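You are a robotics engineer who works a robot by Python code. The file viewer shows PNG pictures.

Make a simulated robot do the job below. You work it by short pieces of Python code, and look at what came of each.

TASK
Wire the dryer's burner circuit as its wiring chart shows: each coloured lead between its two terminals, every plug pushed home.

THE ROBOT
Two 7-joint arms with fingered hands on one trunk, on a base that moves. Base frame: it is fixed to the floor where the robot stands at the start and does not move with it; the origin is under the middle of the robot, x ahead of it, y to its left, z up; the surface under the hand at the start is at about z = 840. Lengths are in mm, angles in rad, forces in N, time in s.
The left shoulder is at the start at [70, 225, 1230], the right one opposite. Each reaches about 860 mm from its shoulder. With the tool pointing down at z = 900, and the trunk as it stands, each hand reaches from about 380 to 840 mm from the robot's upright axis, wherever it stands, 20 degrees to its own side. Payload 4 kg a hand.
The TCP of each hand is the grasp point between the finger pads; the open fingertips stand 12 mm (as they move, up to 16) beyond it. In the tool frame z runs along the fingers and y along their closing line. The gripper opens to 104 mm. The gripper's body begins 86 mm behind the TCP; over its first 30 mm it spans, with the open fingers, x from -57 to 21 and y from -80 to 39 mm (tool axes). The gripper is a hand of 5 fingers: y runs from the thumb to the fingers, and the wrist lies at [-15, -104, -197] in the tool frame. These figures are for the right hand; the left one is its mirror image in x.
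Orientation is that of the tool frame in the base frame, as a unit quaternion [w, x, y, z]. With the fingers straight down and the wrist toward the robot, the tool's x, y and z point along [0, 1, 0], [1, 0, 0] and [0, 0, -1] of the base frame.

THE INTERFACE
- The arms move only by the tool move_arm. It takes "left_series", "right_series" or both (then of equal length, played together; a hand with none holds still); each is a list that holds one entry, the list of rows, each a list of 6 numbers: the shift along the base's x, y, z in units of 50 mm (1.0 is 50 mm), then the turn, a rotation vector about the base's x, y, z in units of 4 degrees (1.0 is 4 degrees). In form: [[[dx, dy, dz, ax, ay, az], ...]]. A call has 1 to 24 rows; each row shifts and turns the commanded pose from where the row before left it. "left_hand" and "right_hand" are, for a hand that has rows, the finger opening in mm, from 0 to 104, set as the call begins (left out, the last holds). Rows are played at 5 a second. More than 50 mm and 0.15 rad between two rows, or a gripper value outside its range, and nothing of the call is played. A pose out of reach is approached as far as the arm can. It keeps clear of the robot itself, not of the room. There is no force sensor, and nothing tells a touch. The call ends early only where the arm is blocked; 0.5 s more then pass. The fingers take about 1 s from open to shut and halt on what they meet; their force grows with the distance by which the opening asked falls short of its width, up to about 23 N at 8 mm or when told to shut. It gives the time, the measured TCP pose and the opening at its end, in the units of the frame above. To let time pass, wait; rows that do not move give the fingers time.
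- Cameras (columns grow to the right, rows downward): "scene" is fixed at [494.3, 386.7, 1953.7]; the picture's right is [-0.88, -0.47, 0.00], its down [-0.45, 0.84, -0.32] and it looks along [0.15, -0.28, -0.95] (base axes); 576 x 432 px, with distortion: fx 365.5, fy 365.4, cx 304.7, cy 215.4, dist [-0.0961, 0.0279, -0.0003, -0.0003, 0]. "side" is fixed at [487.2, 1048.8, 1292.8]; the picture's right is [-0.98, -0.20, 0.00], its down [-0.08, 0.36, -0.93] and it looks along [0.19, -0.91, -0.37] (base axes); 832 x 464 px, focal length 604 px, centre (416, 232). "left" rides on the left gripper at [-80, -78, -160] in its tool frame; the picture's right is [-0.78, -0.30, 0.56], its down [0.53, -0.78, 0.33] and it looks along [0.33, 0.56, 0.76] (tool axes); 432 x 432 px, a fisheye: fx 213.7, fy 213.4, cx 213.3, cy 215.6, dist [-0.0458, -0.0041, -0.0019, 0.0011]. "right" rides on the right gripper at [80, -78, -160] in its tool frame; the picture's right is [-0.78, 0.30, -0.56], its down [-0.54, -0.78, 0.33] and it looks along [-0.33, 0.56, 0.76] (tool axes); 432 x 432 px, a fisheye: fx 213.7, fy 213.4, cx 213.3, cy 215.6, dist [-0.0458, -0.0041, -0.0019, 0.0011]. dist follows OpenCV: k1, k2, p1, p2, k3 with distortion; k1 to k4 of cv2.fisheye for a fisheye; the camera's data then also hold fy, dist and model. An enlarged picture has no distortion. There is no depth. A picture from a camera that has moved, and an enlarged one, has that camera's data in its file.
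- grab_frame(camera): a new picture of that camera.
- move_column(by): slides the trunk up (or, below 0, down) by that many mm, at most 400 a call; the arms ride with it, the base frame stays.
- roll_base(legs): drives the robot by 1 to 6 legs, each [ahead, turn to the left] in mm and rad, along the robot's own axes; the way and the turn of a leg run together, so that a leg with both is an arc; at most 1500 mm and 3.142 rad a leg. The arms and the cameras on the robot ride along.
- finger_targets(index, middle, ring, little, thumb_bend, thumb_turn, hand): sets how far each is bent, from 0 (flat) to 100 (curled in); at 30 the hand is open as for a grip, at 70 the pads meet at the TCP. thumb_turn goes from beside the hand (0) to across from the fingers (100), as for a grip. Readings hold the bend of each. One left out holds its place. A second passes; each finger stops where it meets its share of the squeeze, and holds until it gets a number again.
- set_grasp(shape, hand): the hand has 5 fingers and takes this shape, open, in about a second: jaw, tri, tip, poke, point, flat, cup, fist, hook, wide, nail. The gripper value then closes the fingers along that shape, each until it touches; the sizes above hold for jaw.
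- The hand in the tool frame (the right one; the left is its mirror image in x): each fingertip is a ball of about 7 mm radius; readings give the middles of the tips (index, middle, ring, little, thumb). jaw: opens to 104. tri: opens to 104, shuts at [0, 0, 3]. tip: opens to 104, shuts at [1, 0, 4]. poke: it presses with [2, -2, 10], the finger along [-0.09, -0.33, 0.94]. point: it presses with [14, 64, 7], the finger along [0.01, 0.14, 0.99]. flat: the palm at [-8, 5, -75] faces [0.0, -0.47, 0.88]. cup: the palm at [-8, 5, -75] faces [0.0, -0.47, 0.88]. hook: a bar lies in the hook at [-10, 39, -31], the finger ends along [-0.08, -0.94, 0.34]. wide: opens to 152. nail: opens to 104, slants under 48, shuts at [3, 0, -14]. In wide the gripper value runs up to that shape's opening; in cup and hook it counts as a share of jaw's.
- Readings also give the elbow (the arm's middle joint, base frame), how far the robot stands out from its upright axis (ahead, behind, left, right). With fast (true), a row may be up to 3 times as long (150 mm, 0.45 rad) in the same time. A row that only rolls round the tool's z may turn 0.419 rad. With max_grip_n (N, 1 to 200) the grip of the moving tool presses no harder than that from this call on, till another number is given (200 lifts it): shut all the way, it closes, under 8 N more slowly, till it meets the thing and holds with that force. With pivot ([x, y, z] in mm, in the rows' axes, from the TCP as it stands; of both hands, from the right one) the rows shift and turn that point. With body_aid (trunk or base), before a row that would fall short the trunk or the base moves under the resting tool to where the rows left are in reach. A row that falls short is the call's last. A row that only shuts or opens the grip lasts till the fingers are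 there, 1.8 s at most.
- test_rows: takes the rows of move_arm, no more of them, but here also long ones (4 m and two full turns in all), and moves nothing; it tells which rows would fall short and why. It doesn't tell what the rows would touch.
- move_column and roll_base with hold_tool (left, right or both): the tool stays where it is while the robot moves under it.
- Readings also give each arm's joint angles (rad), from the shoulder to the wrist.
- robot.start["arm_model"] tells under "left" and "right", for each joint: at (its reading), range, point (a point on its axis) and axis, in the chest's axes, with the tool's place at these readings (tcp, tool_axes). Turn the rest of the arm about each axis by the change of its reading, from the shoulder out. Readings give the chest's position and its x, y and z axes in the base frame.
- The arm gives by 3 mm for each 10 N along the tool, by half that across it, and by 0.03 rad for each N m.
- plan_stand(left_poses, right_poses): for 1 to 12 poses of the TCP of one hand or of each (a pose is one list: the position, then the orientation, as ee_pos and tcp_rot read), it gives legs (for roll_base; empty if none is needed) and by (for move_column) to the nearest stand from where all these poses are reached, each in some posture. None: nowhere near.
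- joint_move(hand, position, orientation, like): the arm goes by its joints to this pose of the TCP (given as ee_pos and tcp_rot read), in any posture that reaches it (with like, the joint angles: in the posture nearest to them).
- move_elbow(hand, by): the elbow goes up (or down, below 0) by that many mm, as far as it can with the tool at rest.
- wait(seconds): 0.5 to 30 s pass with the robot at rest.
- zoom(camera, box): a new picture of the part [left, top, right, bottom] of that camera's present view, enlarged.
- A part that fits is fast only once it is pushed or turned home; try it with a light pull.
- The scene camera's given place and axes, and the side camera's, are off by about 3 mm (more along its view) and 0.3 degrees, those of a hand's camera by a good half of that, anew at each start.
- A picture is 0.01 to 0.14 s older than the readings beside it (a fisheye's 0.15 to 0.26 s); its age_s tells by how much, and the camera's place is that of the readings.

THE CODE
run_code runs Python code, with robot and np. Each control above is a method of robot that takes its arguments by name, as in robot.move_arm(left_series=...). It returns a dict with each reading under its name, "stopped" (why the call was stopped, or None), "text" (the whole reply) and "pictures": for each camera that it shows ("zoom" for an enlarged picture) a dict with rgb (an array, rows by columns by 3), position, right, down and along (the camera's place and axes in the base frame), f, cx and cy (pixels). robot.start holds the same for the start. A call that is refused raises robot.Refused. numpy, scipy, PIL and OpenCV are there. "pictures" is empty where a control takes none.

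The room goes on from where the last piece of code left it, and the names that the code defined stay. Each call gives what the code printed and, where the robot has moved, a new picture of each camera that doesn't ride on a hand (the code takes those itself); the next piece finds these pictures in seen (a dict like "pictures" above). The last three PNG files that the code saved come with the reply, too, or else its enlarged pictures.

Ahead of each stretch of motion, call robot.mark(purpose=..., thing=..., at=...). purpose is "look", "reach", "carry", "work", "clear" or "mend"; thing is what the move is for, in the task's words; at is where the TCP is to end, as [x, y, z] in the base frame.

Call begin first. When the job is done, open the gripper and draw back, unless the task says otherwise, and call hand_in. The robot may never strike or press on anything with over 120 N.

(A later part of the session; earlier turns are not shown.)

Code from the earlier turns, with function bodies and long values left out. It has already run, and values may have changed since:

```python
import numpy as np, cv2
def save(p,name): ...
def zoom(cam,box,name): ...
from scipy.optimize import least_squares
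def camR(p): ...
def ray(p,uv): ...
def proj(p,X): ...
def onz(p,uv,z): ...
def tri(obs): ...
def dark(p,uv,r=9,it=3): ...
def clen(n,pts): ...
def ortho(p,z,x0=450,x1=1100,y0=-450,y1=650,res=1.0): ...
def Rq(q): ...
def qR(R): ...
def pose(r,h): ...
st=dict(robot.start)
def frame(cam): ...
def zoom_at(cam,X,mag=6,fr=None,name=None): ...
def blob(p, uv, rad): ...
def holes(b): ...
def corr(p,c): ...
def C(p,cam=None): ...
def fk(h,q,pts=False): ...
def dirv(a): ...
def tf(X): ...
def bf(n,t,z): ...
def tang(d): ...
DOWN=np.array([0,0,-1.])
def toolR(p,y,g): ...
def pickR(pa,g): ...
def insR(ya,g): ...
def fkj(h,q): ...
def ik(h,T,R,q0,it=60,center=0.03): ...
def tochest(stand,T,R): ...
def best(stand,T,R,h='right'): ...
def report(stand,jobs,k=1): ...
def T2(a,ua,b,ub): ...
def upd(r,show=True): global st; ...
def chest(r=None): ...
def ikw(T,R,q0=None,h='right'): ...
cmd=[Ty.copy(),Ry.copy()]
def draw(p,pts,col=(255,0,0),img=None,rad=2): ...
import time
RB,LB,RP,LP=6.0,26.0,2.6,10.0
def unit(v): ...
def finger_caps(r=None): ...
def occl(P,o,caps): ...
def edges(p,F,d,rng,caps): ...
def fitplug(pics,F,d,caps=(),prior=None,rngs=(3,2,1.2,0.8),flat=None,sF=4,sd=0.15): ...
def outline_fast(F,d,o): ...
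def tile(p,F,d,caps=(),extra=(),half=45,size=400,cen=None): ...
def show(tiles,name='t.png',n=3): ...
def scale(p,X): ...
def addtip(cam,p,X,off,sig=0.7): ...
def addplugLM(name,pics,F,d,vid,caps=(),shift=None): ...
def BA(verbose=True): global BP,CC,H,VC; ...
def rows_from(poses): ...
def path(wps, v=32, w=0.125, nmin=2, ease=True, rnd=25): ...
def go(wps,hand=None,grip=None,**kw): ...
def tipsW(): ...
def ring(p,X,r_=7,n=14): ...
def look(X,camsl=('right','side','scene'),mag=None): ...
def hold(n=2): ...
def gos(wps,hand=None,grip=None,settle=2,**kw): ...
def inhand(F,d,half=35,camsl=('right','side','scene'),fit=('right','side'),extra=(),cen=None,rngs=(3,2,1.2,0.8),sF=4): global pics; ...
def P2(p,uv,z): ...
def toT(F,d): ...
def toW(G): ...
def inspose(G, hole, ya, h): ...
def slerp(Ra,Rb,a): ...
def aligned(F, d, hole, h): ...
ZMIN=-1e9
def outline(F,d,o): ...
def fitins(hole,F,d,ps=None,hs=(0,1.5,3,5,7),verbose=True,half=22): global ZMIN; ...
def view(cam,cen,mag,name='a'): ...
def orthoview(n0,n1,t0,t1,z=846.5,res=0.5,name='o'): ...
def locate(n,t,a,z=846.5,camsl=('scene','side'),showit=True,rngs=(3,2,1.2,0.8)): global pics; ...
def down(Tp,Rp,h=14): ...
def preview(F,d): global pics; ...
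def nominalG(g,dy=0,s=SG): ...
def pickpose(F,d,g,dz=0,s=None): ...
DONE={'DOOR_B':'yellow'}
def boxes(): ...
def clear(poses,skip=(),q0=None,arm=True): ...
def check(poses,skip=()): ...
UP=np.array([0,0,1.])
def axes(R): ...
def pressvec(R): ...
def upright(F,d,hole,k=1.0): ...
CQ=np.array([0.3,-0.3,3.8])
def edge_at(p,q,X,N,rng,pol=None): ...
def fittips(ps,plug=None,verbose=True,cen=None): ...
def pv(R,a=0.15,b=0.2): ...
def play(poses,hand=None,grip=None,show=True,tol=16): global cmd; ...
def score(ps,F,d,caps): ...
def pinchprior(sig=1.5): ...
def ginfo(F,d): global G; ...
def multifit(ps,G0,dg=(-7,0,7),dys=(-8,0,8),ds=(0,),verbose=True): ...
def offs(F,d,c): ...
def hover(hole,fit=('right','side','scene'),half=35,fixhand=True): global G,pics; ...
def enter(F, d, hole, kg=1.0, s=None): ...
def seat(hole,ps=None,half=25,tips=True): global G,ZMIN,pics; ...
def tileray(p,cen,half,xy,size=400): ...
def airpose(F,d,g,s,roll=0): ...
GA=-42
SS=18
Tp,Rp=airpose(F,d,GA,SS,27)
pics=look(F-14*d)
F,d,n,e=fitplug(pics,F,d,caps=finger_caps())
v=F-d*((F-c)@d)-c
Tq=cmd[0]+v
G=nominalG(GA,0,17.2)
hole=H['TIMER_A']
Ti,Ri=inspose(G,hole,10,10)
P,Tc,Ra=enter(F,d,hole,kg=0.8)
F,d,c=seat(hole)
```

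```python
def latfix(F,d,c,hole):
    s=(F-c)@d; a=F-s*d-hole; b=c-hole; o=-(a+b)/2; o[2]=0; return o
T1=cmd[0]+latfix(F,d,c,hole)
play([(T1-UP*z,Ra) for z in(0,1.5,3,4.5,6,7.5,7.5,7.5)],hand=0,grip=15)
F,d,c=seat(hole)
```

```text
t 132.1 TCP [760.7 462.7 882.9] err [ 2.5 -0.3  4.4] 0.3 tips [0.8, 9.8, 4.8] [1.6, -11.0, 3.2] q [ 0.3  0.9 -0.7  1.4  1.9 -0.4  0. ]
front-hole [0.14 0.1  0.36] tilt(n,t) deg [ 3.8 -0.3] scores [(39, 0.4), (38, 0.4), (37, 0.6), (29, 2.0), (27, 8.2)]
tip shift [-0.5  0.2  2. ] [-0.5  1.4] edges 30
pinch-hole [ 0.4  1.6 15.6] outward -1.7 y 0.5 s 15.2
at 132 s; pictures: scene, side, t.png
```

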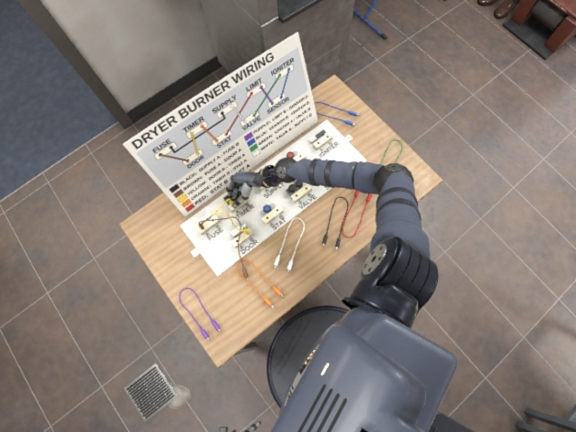

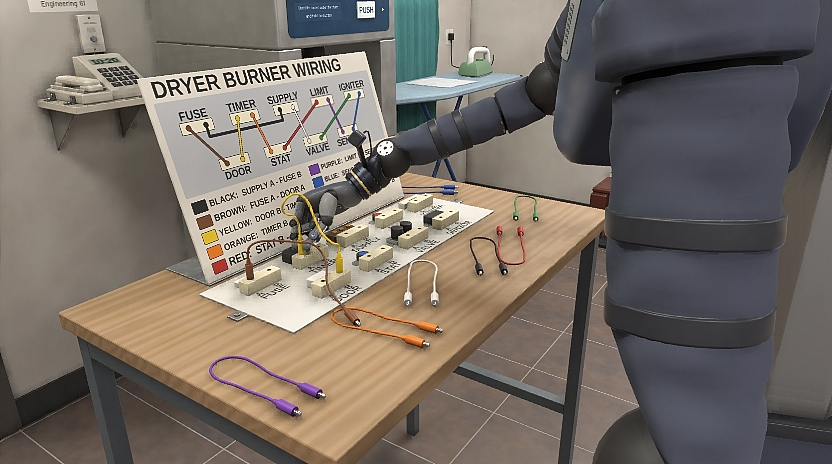

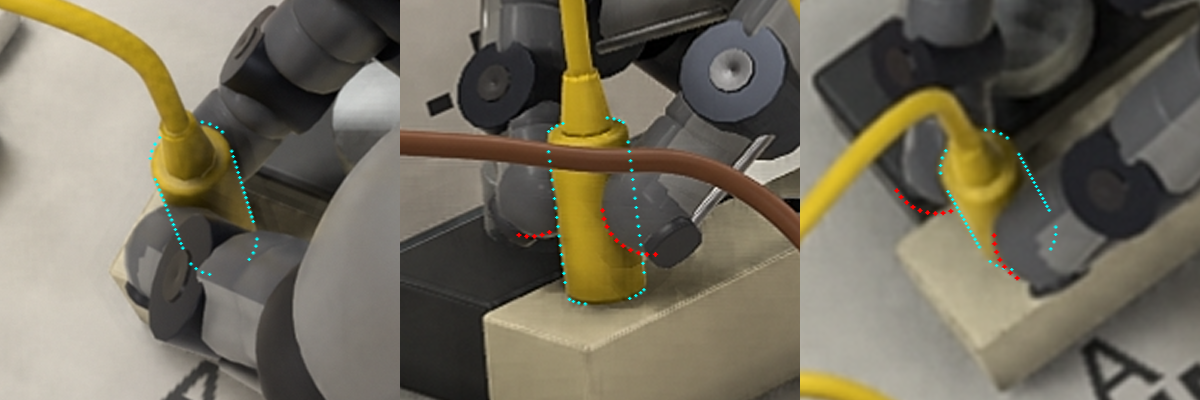

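```python
def finish(F,d,c,hole,push=3.0,pull=2.5,what=''):
    T,R=pose(st,'right'); defl=(T-cmd[0])[2]; Ra=cmd[1]
    T1=cmd[0]+latfix(F,d,c,hole)
    play([(T1-UP*z,Ra) for z in(push*.4,push*.8,push,push)])
    T,R=pose(st,'right'); defl=(T-cmd[0])[2]+0.3; T1=cmd[0].copy(); up=defl+1+pull
    robot.mark(purpose='work',thing='light pull on '+what,at=list(T1+UP*up))
    play([(T1+UP*up*a,Ra) for a in(.35,.7,1,1,1)],hand=0,grip=11)
    return seat(hole)
F,d,c=finish(F,d,c,hole,what='yellow plug in TIMER A')
orthoview(500,820,380,680)
```

```text
t 133.0 TCP [759.8 462.2 882.2] err [2.3 0.  6.7] 0.6 tips [0.8, 9.8, 4.8] [1.6, -11.0, 3.2] q [ 0.3  0.9 -0.7  1.4  1.9 -0.4  0. ]
t 134.3 TCP [758.5 463.9 884.3] err [ 1.1  1.7 -1.7] 0.2 tips [1.2, 10.9, 4.0] [-1.2, -9.6, 2.6] q [ 0.3  0.9 -0.7  1.4  1.8 -0.4  0.1]
front-hole [-0.21 -0.08 -0.24] tilt(n,t) deg [-1.1 -1.4] scores [(42, -0.2), (42, -0.2), (32, 0.8), (28, 4.6), (28, 3.4)]
tip shift [-1.2 -0.4  2.2] [0.2 1.5] edges 27
pinch-hole [-1.   1.  16.8] outward -1.5 y 0.2 s 17.0
at 134 s; pictures: scene, side, t.png, o.png
```

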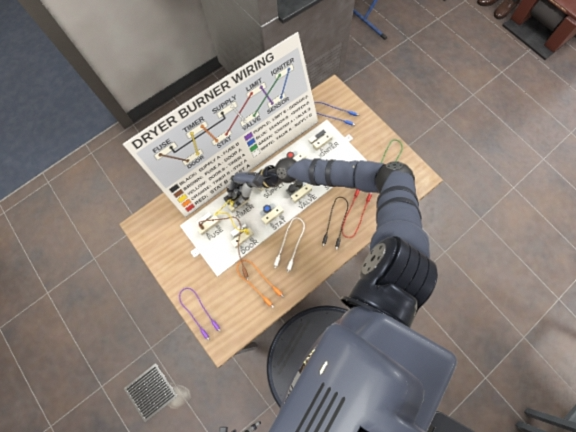

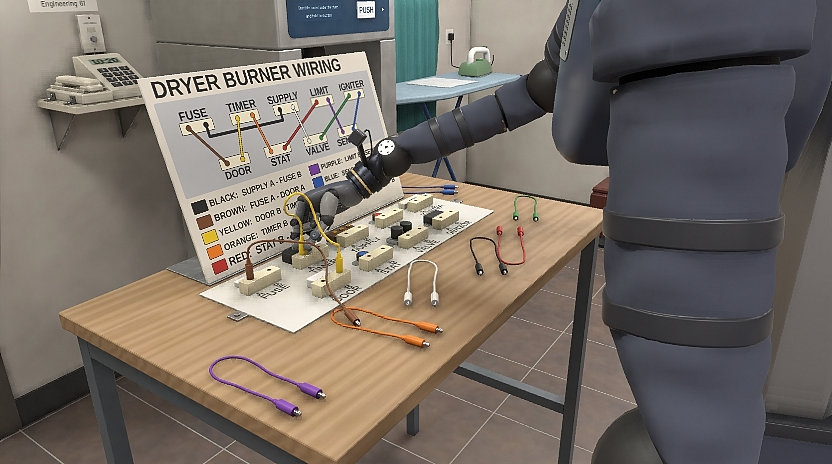

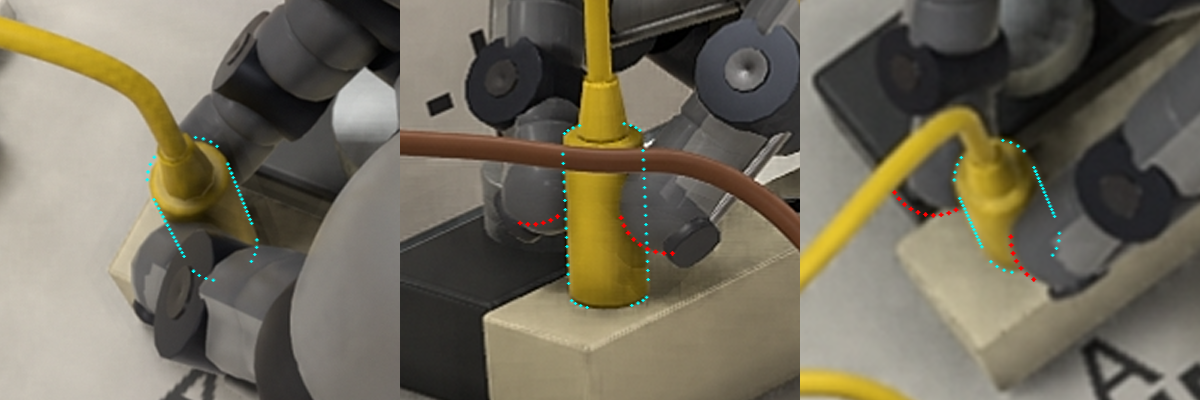

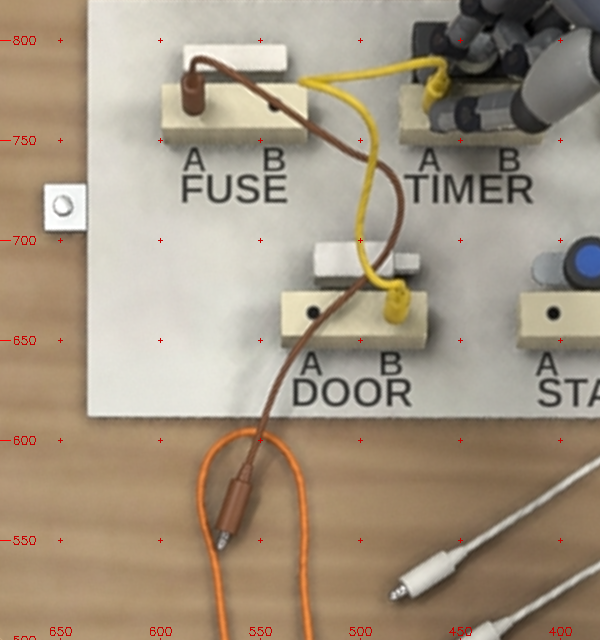

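```python
DONE['TIMER_A']='yellow'
def locate(n,t,z,a,pitch=0,camsl=('scene','side'),showit=True):
    global pics
    F0=bf(n,t,z); pics=look(F0,camsl); caps=finger_caps(); out=[]
    for dp in((-10,0,10) if pitch else (0,)):
        for dz in((-3,0,3) if pitch else (0,)):
            p_=np.radians(pitch+dp); d0=dirv(a)*np.cos(p_)+UP*np.sin(p_)
            F,d,nn,e=fitplug(pics,F0+UP*dz,d0,caps=caps,rngs=(4,2.5,1.3,.8)); out.append((score(pics,F,d,caps),F,d))
    out.sort(key=lambda a:-a[0]); sc,F,d=out[0]
    print('plug F',tf(F).round(1),'ang',round(tang(d),1),'pitch',round(np.degrees(np.arcsin(d[2])),1),'score',round(sc))
    if showit: show([tile(p,F,d,half=30,size=300) for p in pics],'l.png')
    return F,d
F,d=locate(553,566,849,166,-28)
GA=48; SS=16.5
Tp,Rp=airpose(F,d,GA,SS)
Tr=cmd[0]-cmd[1][:,2]*35
P=path([(Tr,cmd[1]),(bf(720,425,975),slerp(cmd[1],Rp,.15)),(bf(590,480,985),slerp(cmd[1],Rp,.7)),(Tp+UP*50,Rp),(Tp+UP*14,Rp)],v=34,w=0.135)+down(Tp,Rp)+[(Tp,Rp)]
print(check(P,skip=['plug TIMER_A']), tf(F-SS*d))
```

```text
plug F [553.7 567.7 847.1] ang 159.1 pitch -10.6 score 55
rows 18 ik 0.0 margin 0.61 | DOOR:12(ldip,16), plug DOOR_B:13(p3,16), TIMERc:14(itip,0), table:15(idip,16)
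11.94019079198333 [568.86 561.87 850.08]
at 134 s; pictures: scene, side, l.png
```

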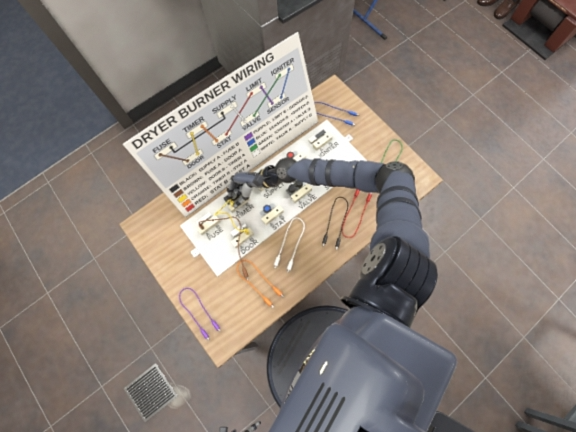

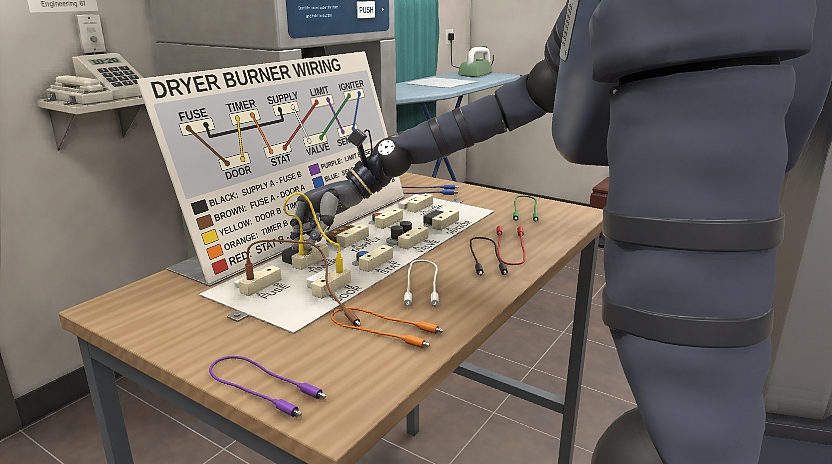

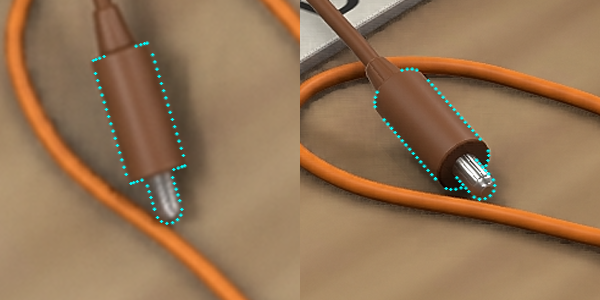

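```python
GA=54; SS=17
Tp,Rp=airpose(F,d,GA,SS); Tp=Tp-UP*0.7
for ya in(80,95,110): clear([inspose(nominalG(GA,0,SS),H['DOOR_A'],ya,-10)])
robot.mark(purpose='clear',thing='yellow plug in TIMER A',at=list(Tr))
play(hold(1),hand=20)
P=path([(Tr,cmd[1]),(bf(720,425,975),slerp(cmd[1],Rp,.15)),(bf(590,480,985),slerp(cmd[1],Rp,.7)),(Tp+UP*50,Rp),(Tp+UP*14,Rp)],v=34,w=0.135)+down(Tp,Rp)+[(Tp,Rp)]
assert check(P,skip=['plug TIMER_A'])>0
robot.mark(purpose='reach',thing='brown lead, second plug',at=list(Tp))
play(P); time.sleep(.6)
def precheck(F,d,use=('right','side')):
    global pics
    pics=look(F-12*d); ps=[p for p in pics if p['cam'] in use]
    F,d,n,e=fitplug(ps,F,d,caps=finger_caps()); print('plug',tf(F).round(1),round(tang(d),1),round(np.degrees(np.arcsin(d[2])),1),n,round(e,2))
    c=fittips(ps,(F,d)); offs(F,d,c); return F,d,c
F,d,c=precheck(F,d)
```

```text
rows 1 ik 0.0 margin 0.56 | DOOR:10(itip,0), plug DOOR_B:12(tip,0), DOORc:20(itip,0), table:43(idip,0)
rows 1 ik 0.0 margin 0.59 | plug DOOR_B:6(tip,0), DOOR:10(itip,0), DOORc:21(ttip,0), table:43(idip,0)
rows 1 ik 0.0 margin 0.66 | plug DOOR_B:1(tip,0), DOOR:10(itip,0), DOORc:19(ttip,0), table:43(idip,0)
t 135.6 TCP [757.9 462.  885.6] err [ 0.4 -0.2 -0.4] 0.3 tips [0.2, 18.0, 4.3] [0.0, -16.9, 2.8] q [ 0.3  0.9 -0.7  1.4  1.8 -0.4  0.1]
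rows 18 ik 0.0 margin 0.56 | TIMERc:14(itip,0), table:15(idip,16), DOOR:16(ldip,16), TIMER:21(itip,0)
t 139.5 TCP [573.1 560.  852.6] err [ 1.9 -1.3 -0.2] 0.3 tips [0.2, 18.0, 4.3] [0.0, -16.9, 2.8] q [ 0.4  0.8 -0.9  1.6  1.5 -0.8 -0.4]
plug [554.4 567.5 847. ] 159.9 -12.4 [60, 55] 0.09
tip shift [-0.9 -1.2  1.6] [-0.7 -0.4] edges 53
outward 0.2 y 1.5 s 18.6
at 139 s; pictures: scene, side, t.png
```

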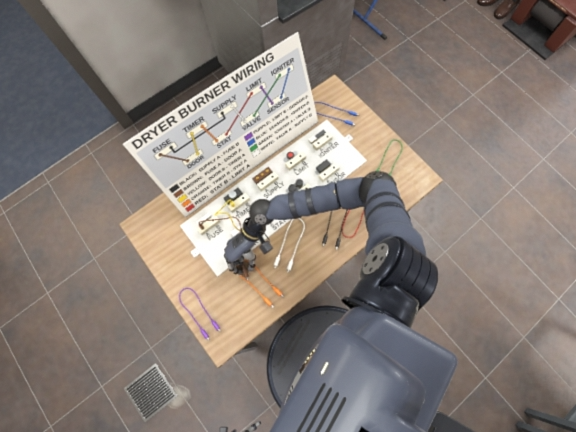

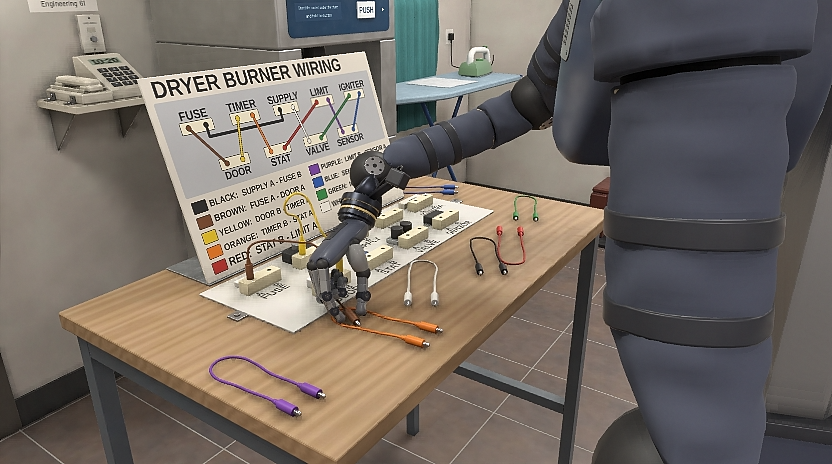

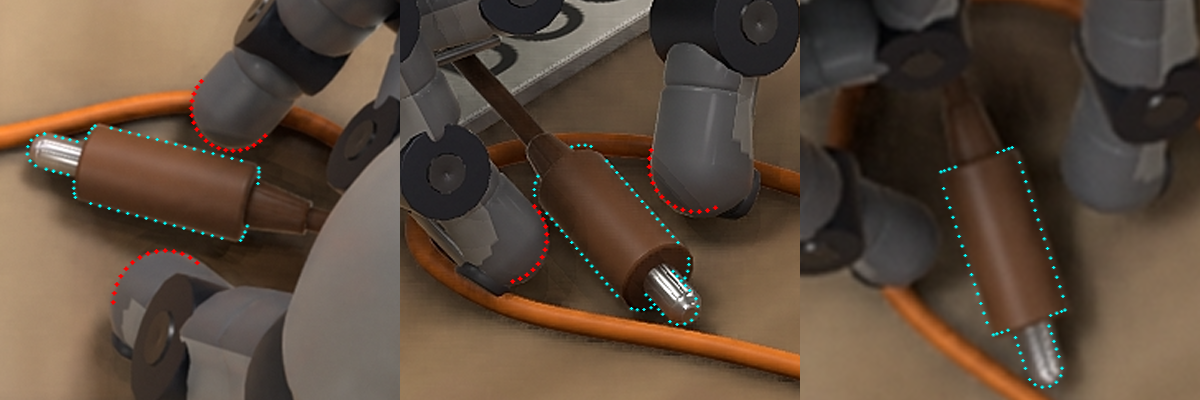

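```python
Tq=cmd[0]-UP*0.6+axes(Rp)[1]*1.0
play([(Tq,Rp)]*4,hand=0,grip=6)
G=nominalG(GA-1,0,18)
hole=H['DOOR_A']; Ti,Ri=inspose(G,hole,85,10)
robot.mark(purpose='carry',thing='brown lead, second plug to DOOR A',at=list(Ti-UP*20))
P=path([(cmd[0]+UP*35,slerp(cmd[1],Ri,.1)),(Ti+UP*25+dirv(170)*35,slerp(cmd[1],Ri,.7)),(Ti+UP*18,Ri),(Ti,Ri)],v=22,w=0.11,rnd=15)
assert check(P)>0
play(P+[P[-1]]*2); time.sleep(.6)
F,d=hover(hole,fit=('right','side')); c=fittips(pics[:2],(F,d),cen=F-2*d); offs(F,d,c)
```

```text
t 140.7 TCP [573.4 560.5 852. ] err [ 1.9 -1.8 -0.2] 0.4 tips [1.5, 9.6, 3.4] [0.0, -13.1, 2.0] q [ 0.4  0.8 -0.9  1.6  1.5 -0.8 -0.4]
rows 16 ik 0.0 margin 0.36 | plug DOOR_B:14(tip,15), DOOR:24(ldip,0), table:26(idip,0), DOORc:39(itip,15)
t 144.4 TCP [654.4 523.1 907.9] err [ 0.4 -1.7  0. ] 0.4 tips [0.9, 10.0, 3.9] [1.7, -12.8, 2.4] q [ 0.1  0.8 -0.9  2.  -0.4 -0.7  0. ]
scores [48, 48, 48, 48, 48, 47, 47, 34, 30]
gamma 53.2 dy -1.2 s 17.5 outward -0.2 tip dist 22.8
tip-hole [-1.2 -3.2 10.1] tilt [0.6 1.4]
tip shift [-0.5  0.2 -0.2] [-0.4 -1.2] edges 19
outward 0.3 y -0.2 s 17.3
at 144 s; pictures: scene, side, t.png
```

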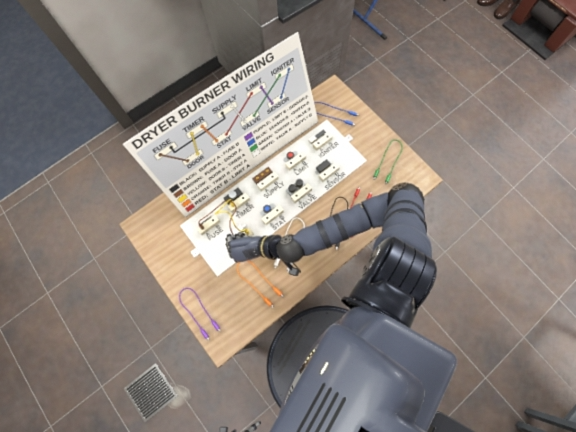

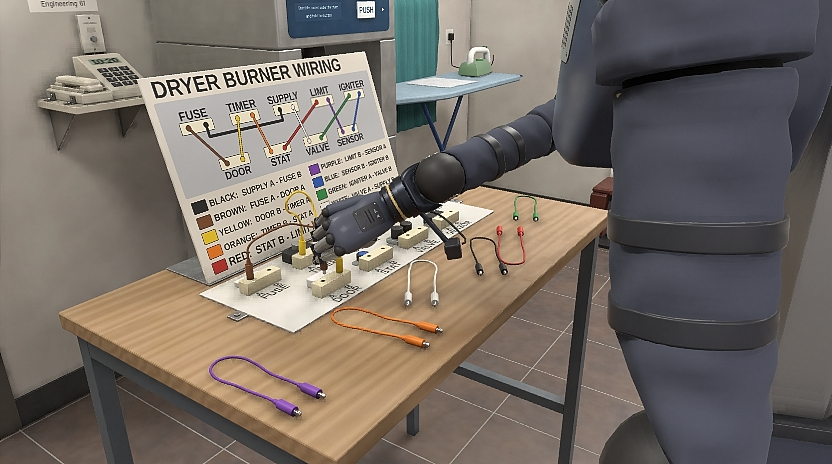

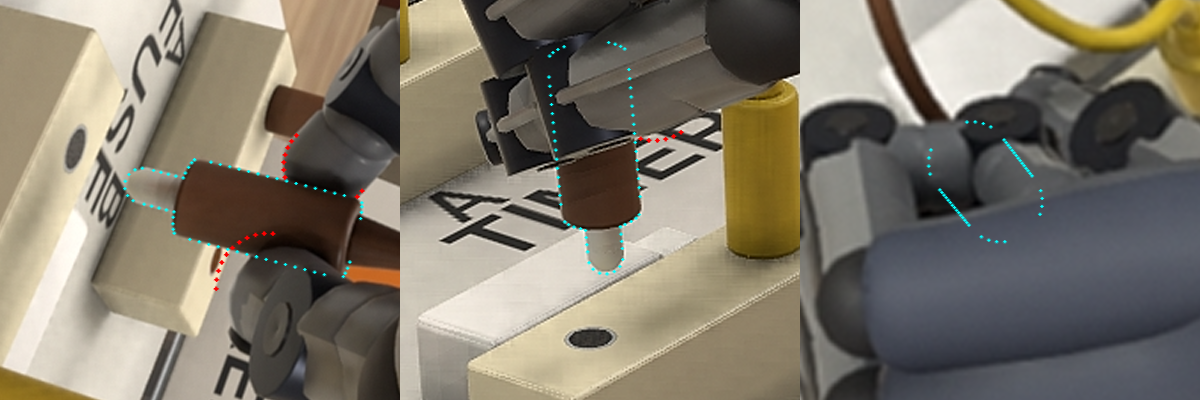

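```python
def fixhand(p,hole):
    s_=scale(p,hole); uv0=proj(C(p),hole); uv,val=blob(p,uv0,3.5*s_); uv=dark(p,uv,r=4.5*s_)
    print('hand cam shift mm',((uv-uv0)/s_).round(1),'val',round(float(val))); p['cx']+=uv[0]-uv0[0]; p['cy']+=uv[1]-uv0[1]
def hover(hole,fit=('right','side','scene'),half=35,fix=False,new=True):
    global pics,G
    F,d=toW(G); caps=finger_caps(); ft=np.array(st['right_fingertips'])
    if new: pics=look(F-2*d)
    if ft[0][1]-ft[4][1]<16: print('PLUG LOST?')
    if fix: fixhand(pics[0],hole)
    ps=[p for p in pics if p['cam'] in fit]
    F,d=multifit(ps,G); ginfo(F,d)
    print('tip-hole',tf(F+LP*d-hole).round(1),'tilt',np.degrees(tf(-d)[:2]).round(1))
    c=fittips([p for p in ps if fix or p['cam']!='right'],(F,d),verbose=False); offs(F,d,c)
    show([tile(p,F,d,caps=caps,extra=[hole],half=half,cen=F-2*d) for p in pics]); return F,d
F,d=hover(hole,fit=('right','side'),fix=True,new=False)
```

```text
hand cam shift mm [0.7 0.4] val 83
scores [43, 43, 42, 42, 42, 42, 41, 41, 31]
gamma 54.0 dy -1.0 s 18.3 outward -0.1 tip dist 22.8
tip-hole [-1.6 -3.   9.3] tilt [1.4 1.2]
outward -1.2 y 0.3 s 17.1
at 144 s; pictures: t.png
```

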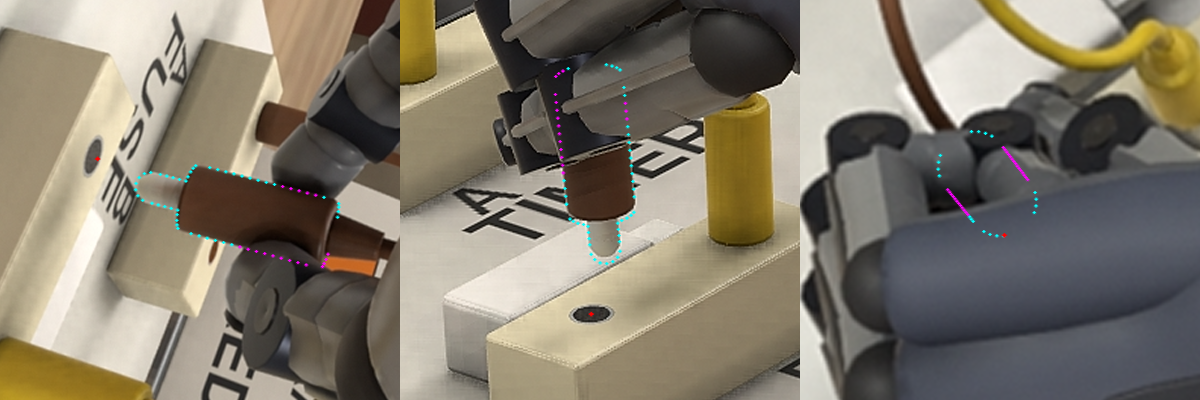

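```python
def findhole(p,hole,rad=3.5):
    q=C(p); s_=scale(p,hole); uv0=proj(q,hole); g=cv2.GaussianBlur(p['rgb'].astype(np.float32).mean(2),(0,0),0.8)
    ell=proj(q,[hole+3.1*np.array([np.cos(t),np.sin(t),0]) for t in np.linspace(0,6.283,24,endpoint=False)]); A=cv2.contourArea(ell.astype(np.float32)); best=None
    for th in(90,110,130,150):
        n,lab,stt,cen=cv2.connectedComponentsWithStats((g<th).astype(np.uint8))
        for i in range(1,n):
            dist=np.linalg.norm(cen[i]-uv0)/s_; ra=stt[i,4]/A
            if dist<rad and .6<ra<1.5:
                sh=abs(stt[i,2]-np.ptp(ell[:,0]))+abs(stt[i,3]-np.ptp(ell[:,1])); sc=abs(np.log(ra))+sh/s_*.3
                if best is None or sc<best[0]: best=(sc,cen[i],ra)
    return best,uv0,s_
def fixhand(p,hole,other=None):
    for h in([hole]+([other] if other is not None else [])):
        b,uv0,s_=findhole(p,h)
        if b: print('hand cam shift mm',((b[1]-uv0)/s_).round(1),'area',round(b[2],2)); p['cx']+=b[1][0]-uv0[0]; p['cy']+=b[1][1]-uv0[1]; return True
    print('no socket found in hand cam'); return False
F,d=hover(hole,fit=('right','side'),fix=True,new=False)
P,Tc,Ra=enter(F,d,hole,kg=1)
robot.mark(purpose='work',thing='brown plug into DOOR A',at=list(Tc-UP*5))
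assert clear(P+[(Tc-UP*5,Ra)])>0
play(P+[(Tc-UP*z,Ra) for z in(1.5,3,3,3)],hand=0,grip=8)
F,d,c=seat(hole,ps=('right','side'))
```

```text
hand cam shift mm [-0.8 -0.4] area 0.96
scores [48, 48, 48, 48, 48, 48, 48, 47, 30]
gamma 53.3 dy -1.1 s 17.5 outward -0.2 tip dist 22.8
tip-hole [-1.3 -3.2 10.2] tilt [0.7 1.3]
outward -0.0 y -0.5 s 17.1
rows 9 ik 0.0 margin 0.5 | DOOR:11(ttip,8), plug DOOR_B:11(tip,5), DOORc:21(itip,8), table:44(idip,8)
t 146.9 TCP [656.9 527.4 893.1] err [2.  0.2 3.3] 0.3 tips [0.9, 10.0, 3.9] [-1.6, -12.0, 2.5] q [ 0.   0.8 -0.8  2.  -0.4 -0.6  0. ]
front-hole [-0.35  1.26  6.1 ] tilt(n,t) deg [2.  1.1] scores [(40, 6.1), (38, 6.0), (31, 2.4), (30, 2.4), (28, -0.1)]
tip shift [-0.1 -0.5 -1.1] [-0.3 -0.5] edges 14
pinch-hole [ 2.8  1.8 23. ] outward -2.5 y -0.4 s 17.0
at 147 s; pictures: scene, side, t.png
```

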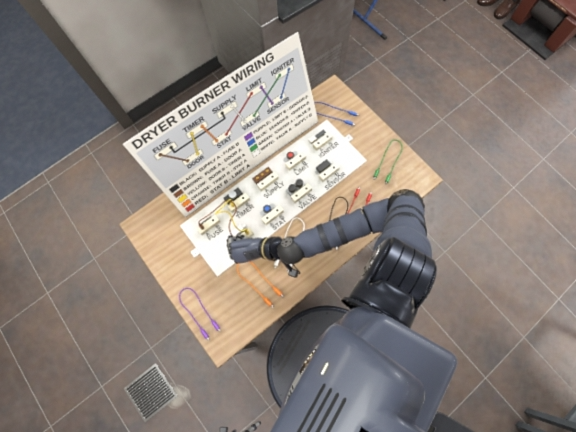

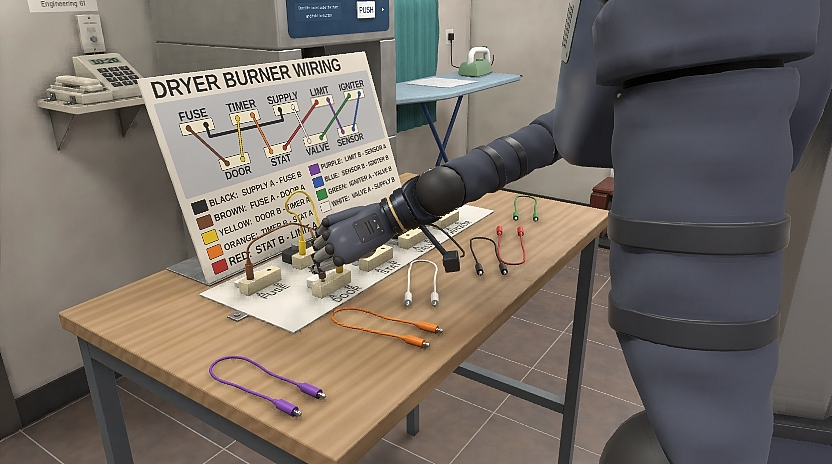

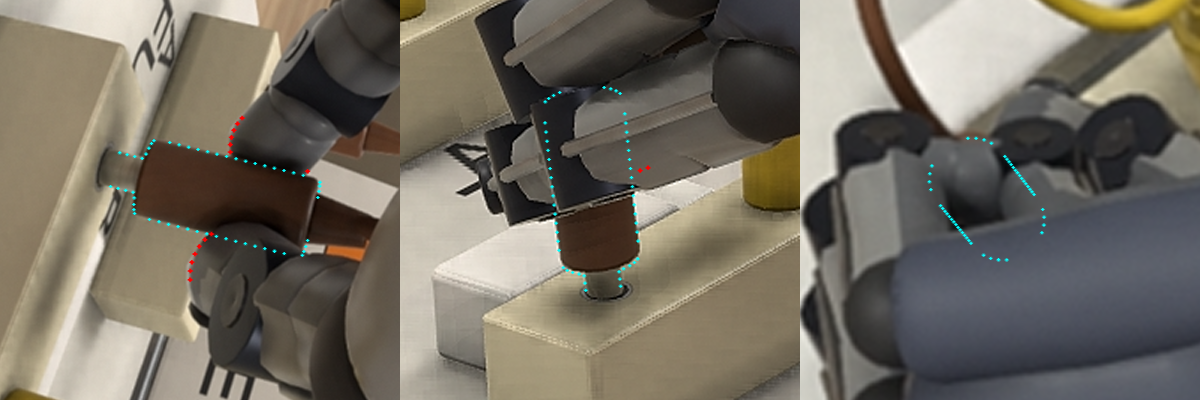

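```python
def fitplug(pics,F,d,caps=(),prior=None,rngs=(3,2,1.2,0.8),flat=None,sF=4,sd=0.15,free=False):
    global LASTSH
    F0,d0=F.copy(),d.copy(); e1=unit(np.cross(d0,[0.3,0.2,0.9] if abs(d0[2])<.7 else [1,0,0])); e2=np.cross(d0,e1)
    x=np.zeros(7); g=lambda x:(F0+x[:3],unit(d0+e1*x[3]+e2*x[4]))
    qs=[C(p) for p in pics]; base={id(p):(p['cx'],p['cy']) for p in pics}
    def setsh(p,sh):
        s_=scale(p,F0); p['cx']=base[id(p)][0]+sh[0]*s_; p['cy']=base[id(p)][1]+sh[1]*s_
    for rng in rngs:
        F,d=g(x)
        for p in pics:
            if free and p['cam']=='right': setsh(p,x[5:])
        E=[edges(p,F,d,rng,caps) for p in pics]
        def f(x):
            F,d=g(x); r=[]
            for p,q,ed in zip(pics,qs,E):
                if not ed: continue
                uv=proj(q,outline_fast(F,d,q['position']))
                if free and p['cam']=='right': uv=uv+x[5:]*ed[0][3]
                r+=[((uv[i]-t)@n)/s*w/0.25 for i,t,n,s,w in ed]
            r+=list(x[:3]/sF)+list(x[3:5]/sd)+list(x[5:]/1.5)
            if prior is not None: r+=list(prior(F,d))
            return np.array(r)
        s=least_squares(f,x,loss='cauchy',x_scale=[1,1,1,.05,.05,1,1],max_nfev=25); x=s.x
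    for p in pics: p['cx'],p['cy']=base[id(p)]
    LASTSH=x[5:].copy(); F,d=g(x); return F,d,[len(e) for e in E],float(np.median(np.abs(s.fun))*0.25)
def shifted(ps,sh,X):
    out=[]
    for p in ps:
        if p['cam']=='right': s_=scale(p,X); p=dict(p); p['cx']+=sh[0]*s_; p['cy']+=sh[1]*s_
        out.append(p)
    return out
def fitins(hole,F,d,ps=None,hs=(0,1.5,3,4.5,6),verbose=True,half=22):
    global ZMIN,pics
    ZMIN=hole[2]+0.8; caps=finger_caps(); out=[]; ps=ps or pics
    def pri(F,d):
        m=F+d*((hole[2]-F[2])/d[2]); e=(m-hole)[:2]; return np.r_[e/0.2,e/0.3,e/0.4,e/0.6]
    for h in hs:
        F1,d1,n,e=fitplug(ps,hole-d*h,d,caps=caps,rngs=(2.2,1.5,1.0,0.7),sF=3,prior=pri,free=True)
        out.append((score(shifted(ps,LASTSH,hole),F1,d1,caps),F1,d1,LASTSH))
    out.sort(key=lambda a:-a[0]); sc,F1,d1,sh=out[0]; pics=shifted(pics,sh,hole)
    print('front-hole',tf(F1-hole).round(2),'tilt(n,t)',np.degrees(tf(-d1)[:2]).round(1),'sh',sh.round(1),'scores',[(round(a[0]),float(round(a[1][2]-hole[2],1))) for a in out[:4]])
    if verbose: show([tile(p,F1,d1,caps=caps,extra=[hole],half=half) for p in pics])
    ZMIN=-1e9
    return F1,d1
def seat(hole,ps=None,half=25,tips=True,new=True):
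    global pics,G,ZMIN
    if new: time.sleep(.6); pics=look(hole+[0,0,12])
    names=ps or ('side','scene'); F,d=fitins(hole,None,DOWN,ps=[p for p in pics if p['cam'] in names],half=half,verbose=not tips); G=toT(F,d); c=None
    if tips:
        ZMIN=hole[2]+.8; c=fittips([p for p in pics if p['cam'] in names],(F,d),cen=hole+UP*15); ZMIN=-1e9; print('pinch-hole',tf(c-hole).round(1),end=' '); offs(F,d,c)
    return F,d,c
F,d,c=seat(hole,ps=('right','side'),new=False)
def latfix(F,d,c,hole):
    s=(F-c)@d; o=-(F-s*d-hole); o[2]=0; return o
T1=cmd[0]+latfix(F,d,c,hole)
play([(T1-UP*z,Ra) for z in(0,1.5,3,4.5,6,7.5,7.5,7.5)],hand=0,grip=15)
F,d,c=seat(hole,ps=('right','side'))
```

```text
front-hole [0.46 0.24 5.91] tilt(n,t) [4.  1.8] sh [ 0.2 -1.3] scores [(47, 5.9), (47, 5.9), (35, 5.9), (31, 3.4)]
tip shift [ 0.4 -1.6 -0.9] [-0.4 -0.6] edges 14
pinch-hole [ 3.2  0.6 23.2] outward -1.6 y 0.0 s 17.4
t 148.9 TCP [655.7 526.3 887.2] err [ 2.5 -0.1  4.9] 0.3 tips [0.5, 9.2, 4.0] [-0.7, -11.8, 1.8] q [ 0.   0.8 -0.8  1.9 -0.5 -0.6  0.1]
front-hole [0.07 0.09 1.34] tilt(n,t) [1.9 2.6] sh [-0.9 -1. ] scores [(37, 1.3), (37, 1.3), (37, 1.3), (25, 1.4)]
tip shift [ 0.2 -0.3  0.2] [-0.2  0. ] edges 13
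pinch-hole [ 1.5  0.6 18.4] outward -0.8 y 0.2 s 17.1
at 149 s; pictures: scene, side, t.png
```

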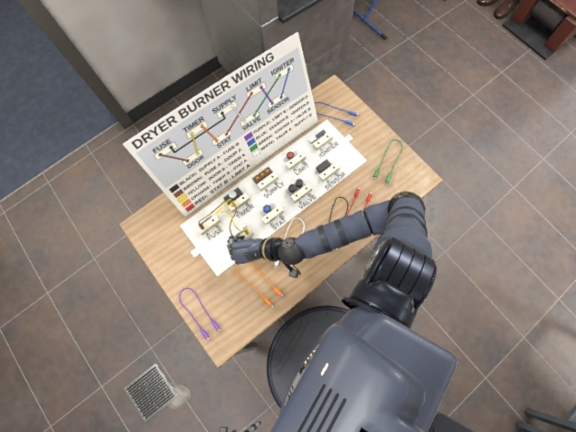

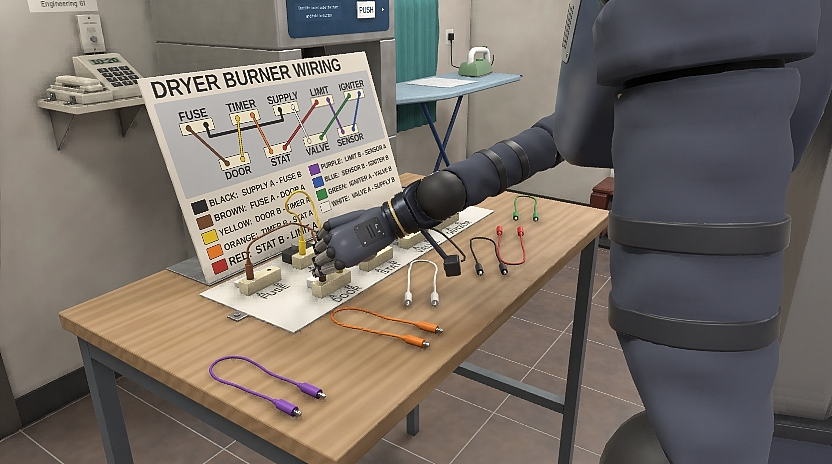

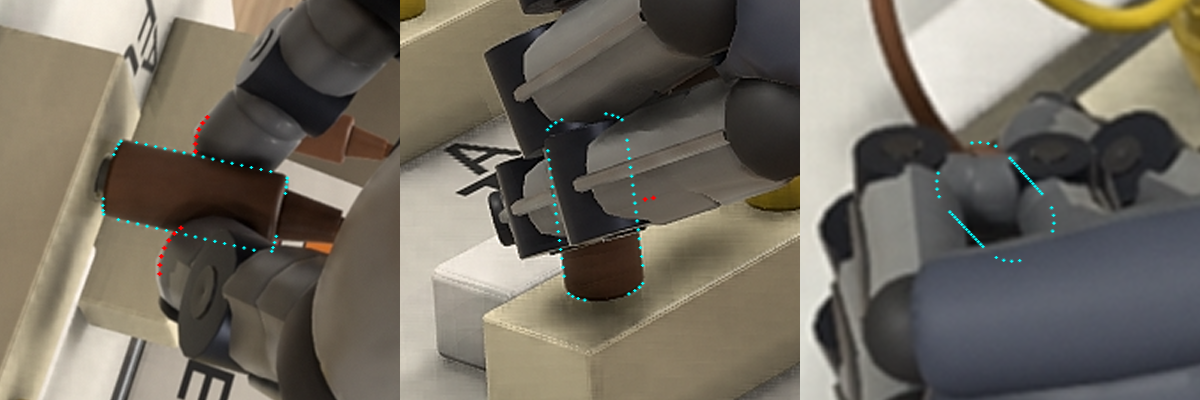

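```python
def finish(F,d,c,hole,push=4.0,pull=2.5,what='',ps=None):
    Ra=cmd[1]; T1=cmd[0]+latfix(F,d,c,hole)
    play([(T1-UP*z,Ra) for z in(push*.35,push*.7,push,push,push)],hand=0,grip=17)
    F,d,c=seat(hole,ps=ps)
    if F[2]-hole[2]>0.3: print('NOT FLUSH'); return F,d,c
    T,R=pose(st,'right'); defl=(T-cmd[0])[2]+0.3; T1=cmd[0].copy(); up=defl+1+pull; lat=(T-cmd[0])*[.5,.5,0]
    robot.mark(purpose='work',thing='light pull on '+what,at=list(T1+UP*up))
    play([(T1+(UP*up+lat)*a,Ra) for a in(.35,.7,1,1,1)],hand=0,grip=11)
    return seat(hole,ps=ps)
F,d,c=finish(F,d,c,hole,what='brown plug in DOOR A',ps=('right','side'))
```

```text
t 150.0 TCP [655.1 524.8 885.3] err [ 2.5 -0.8  7. ] 0.5 tips [2.5, 9.9, 3.8] [-0.8, -9.9, 2.6] q [ 0.   0.8 -0.8  1.9 -0.5 -0.5  0.1]
front-hole [ 0.03  0.02 -0.28] tilt(n,t) [-0.8  1.5] sh [-2.6 -1.5] scores [(31, -0.3), (23, -0.3), (22, 0.1), (12, 4.9)]
tip shift [ 0.3 -0.4  0.8] [-0.2 -0.4] edges 11
pinch-hole [ 0.7  0.2 16.2] outward -0.9 y 0.1 s 16.4
t 151.3 TCP [655.6 523.6 887.9] err [ 1.8 -1.6 -1.2] 0.5 tips [2.5, 9.9, 3.8] [3.2, -12.5, 3.2] q [ 0.   0.8 -0.8  2.  -0.4 -0.6  0. ]
front-hole [-0.11 -0.11  0.3 ] tilt(n,t) [-1.6 -4.9] sh [-0.9 -0. ] scores [(35, 0.3), (35, 0.3), (35, 0.3), (21, 1.4)]
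tip shift [-2.4 -0.8  1.7] [-1.3 -0.1] edges 21
pinch-hole [-2.5 -2.5 17.9] outward 1.8 y 1.1 s 17.8
at 151 s; pictures: scene, side, t.png
```

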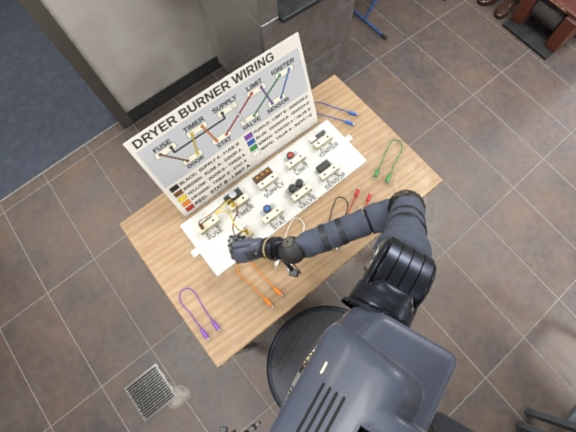

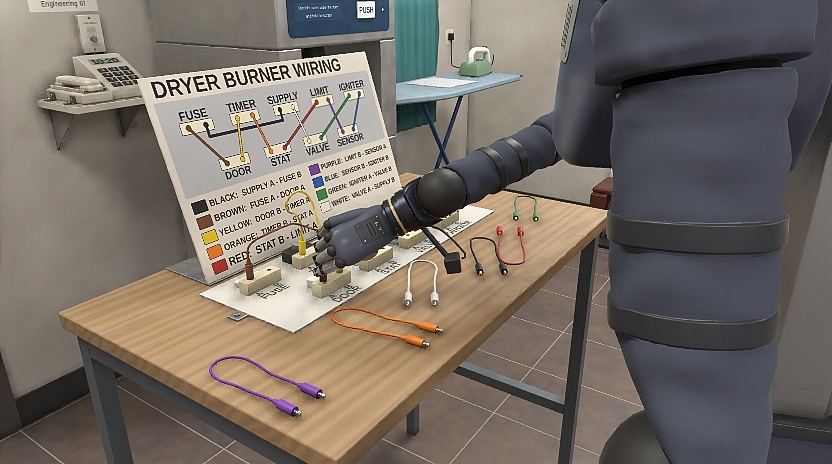

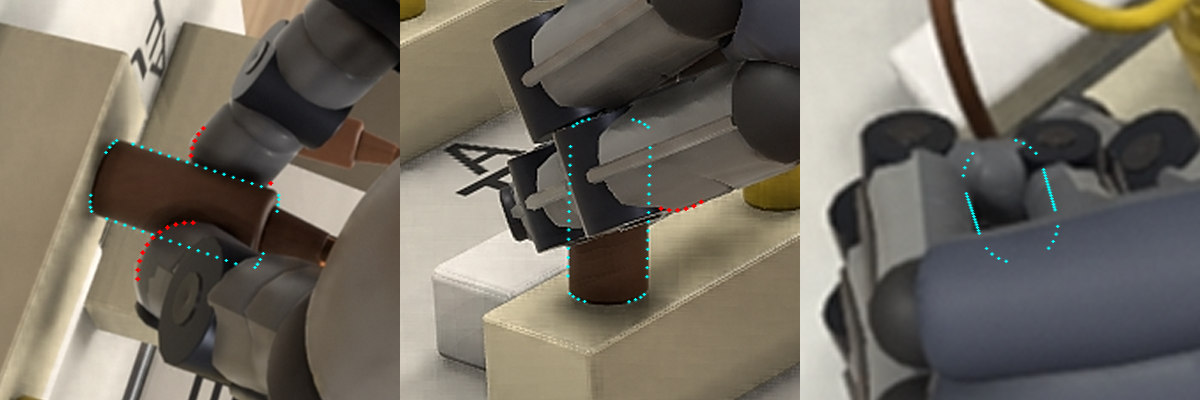

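```python
T1=cmd[0]+latfix(F,d,c,hole)*0.6
play([(T1-UP*z,Ra) for z in(2.5,5,7,7,7)],hand=0,grip=12)
F,d,c=seat(hole,ps=('right','side')); DONE['DOOR_A']='brown'
orthoview(420,820,240,640)
```

```text
t 152.7 TCP [655.4 525.9 885.6] err [ 1.2 -0.3  3.5] 0.2 tips [1.7, 9.8, 3.7] [0.9, -11.0, 3.1] q [ 0.   0.8 -0.8  1.9 -0.5 -0.6  0.1]
front-hole [-0.04 -0.05  0.18] tilt(n,t) [ 0.7 -2.6] sh [-1.1  0.4] scores [(31, 0.2), (31, 0.2), (24, 0.2), (17, 1.0)]
tip shift [ 0.8 -2.1  1. ] [-0.1 -0.7] edges 12
pinch-hole [ 1.4 -0.9 16.2] outward -1.2 y 0.0 s 16.0
at 153 s; pictures: scene, side, t.png, o.png
```

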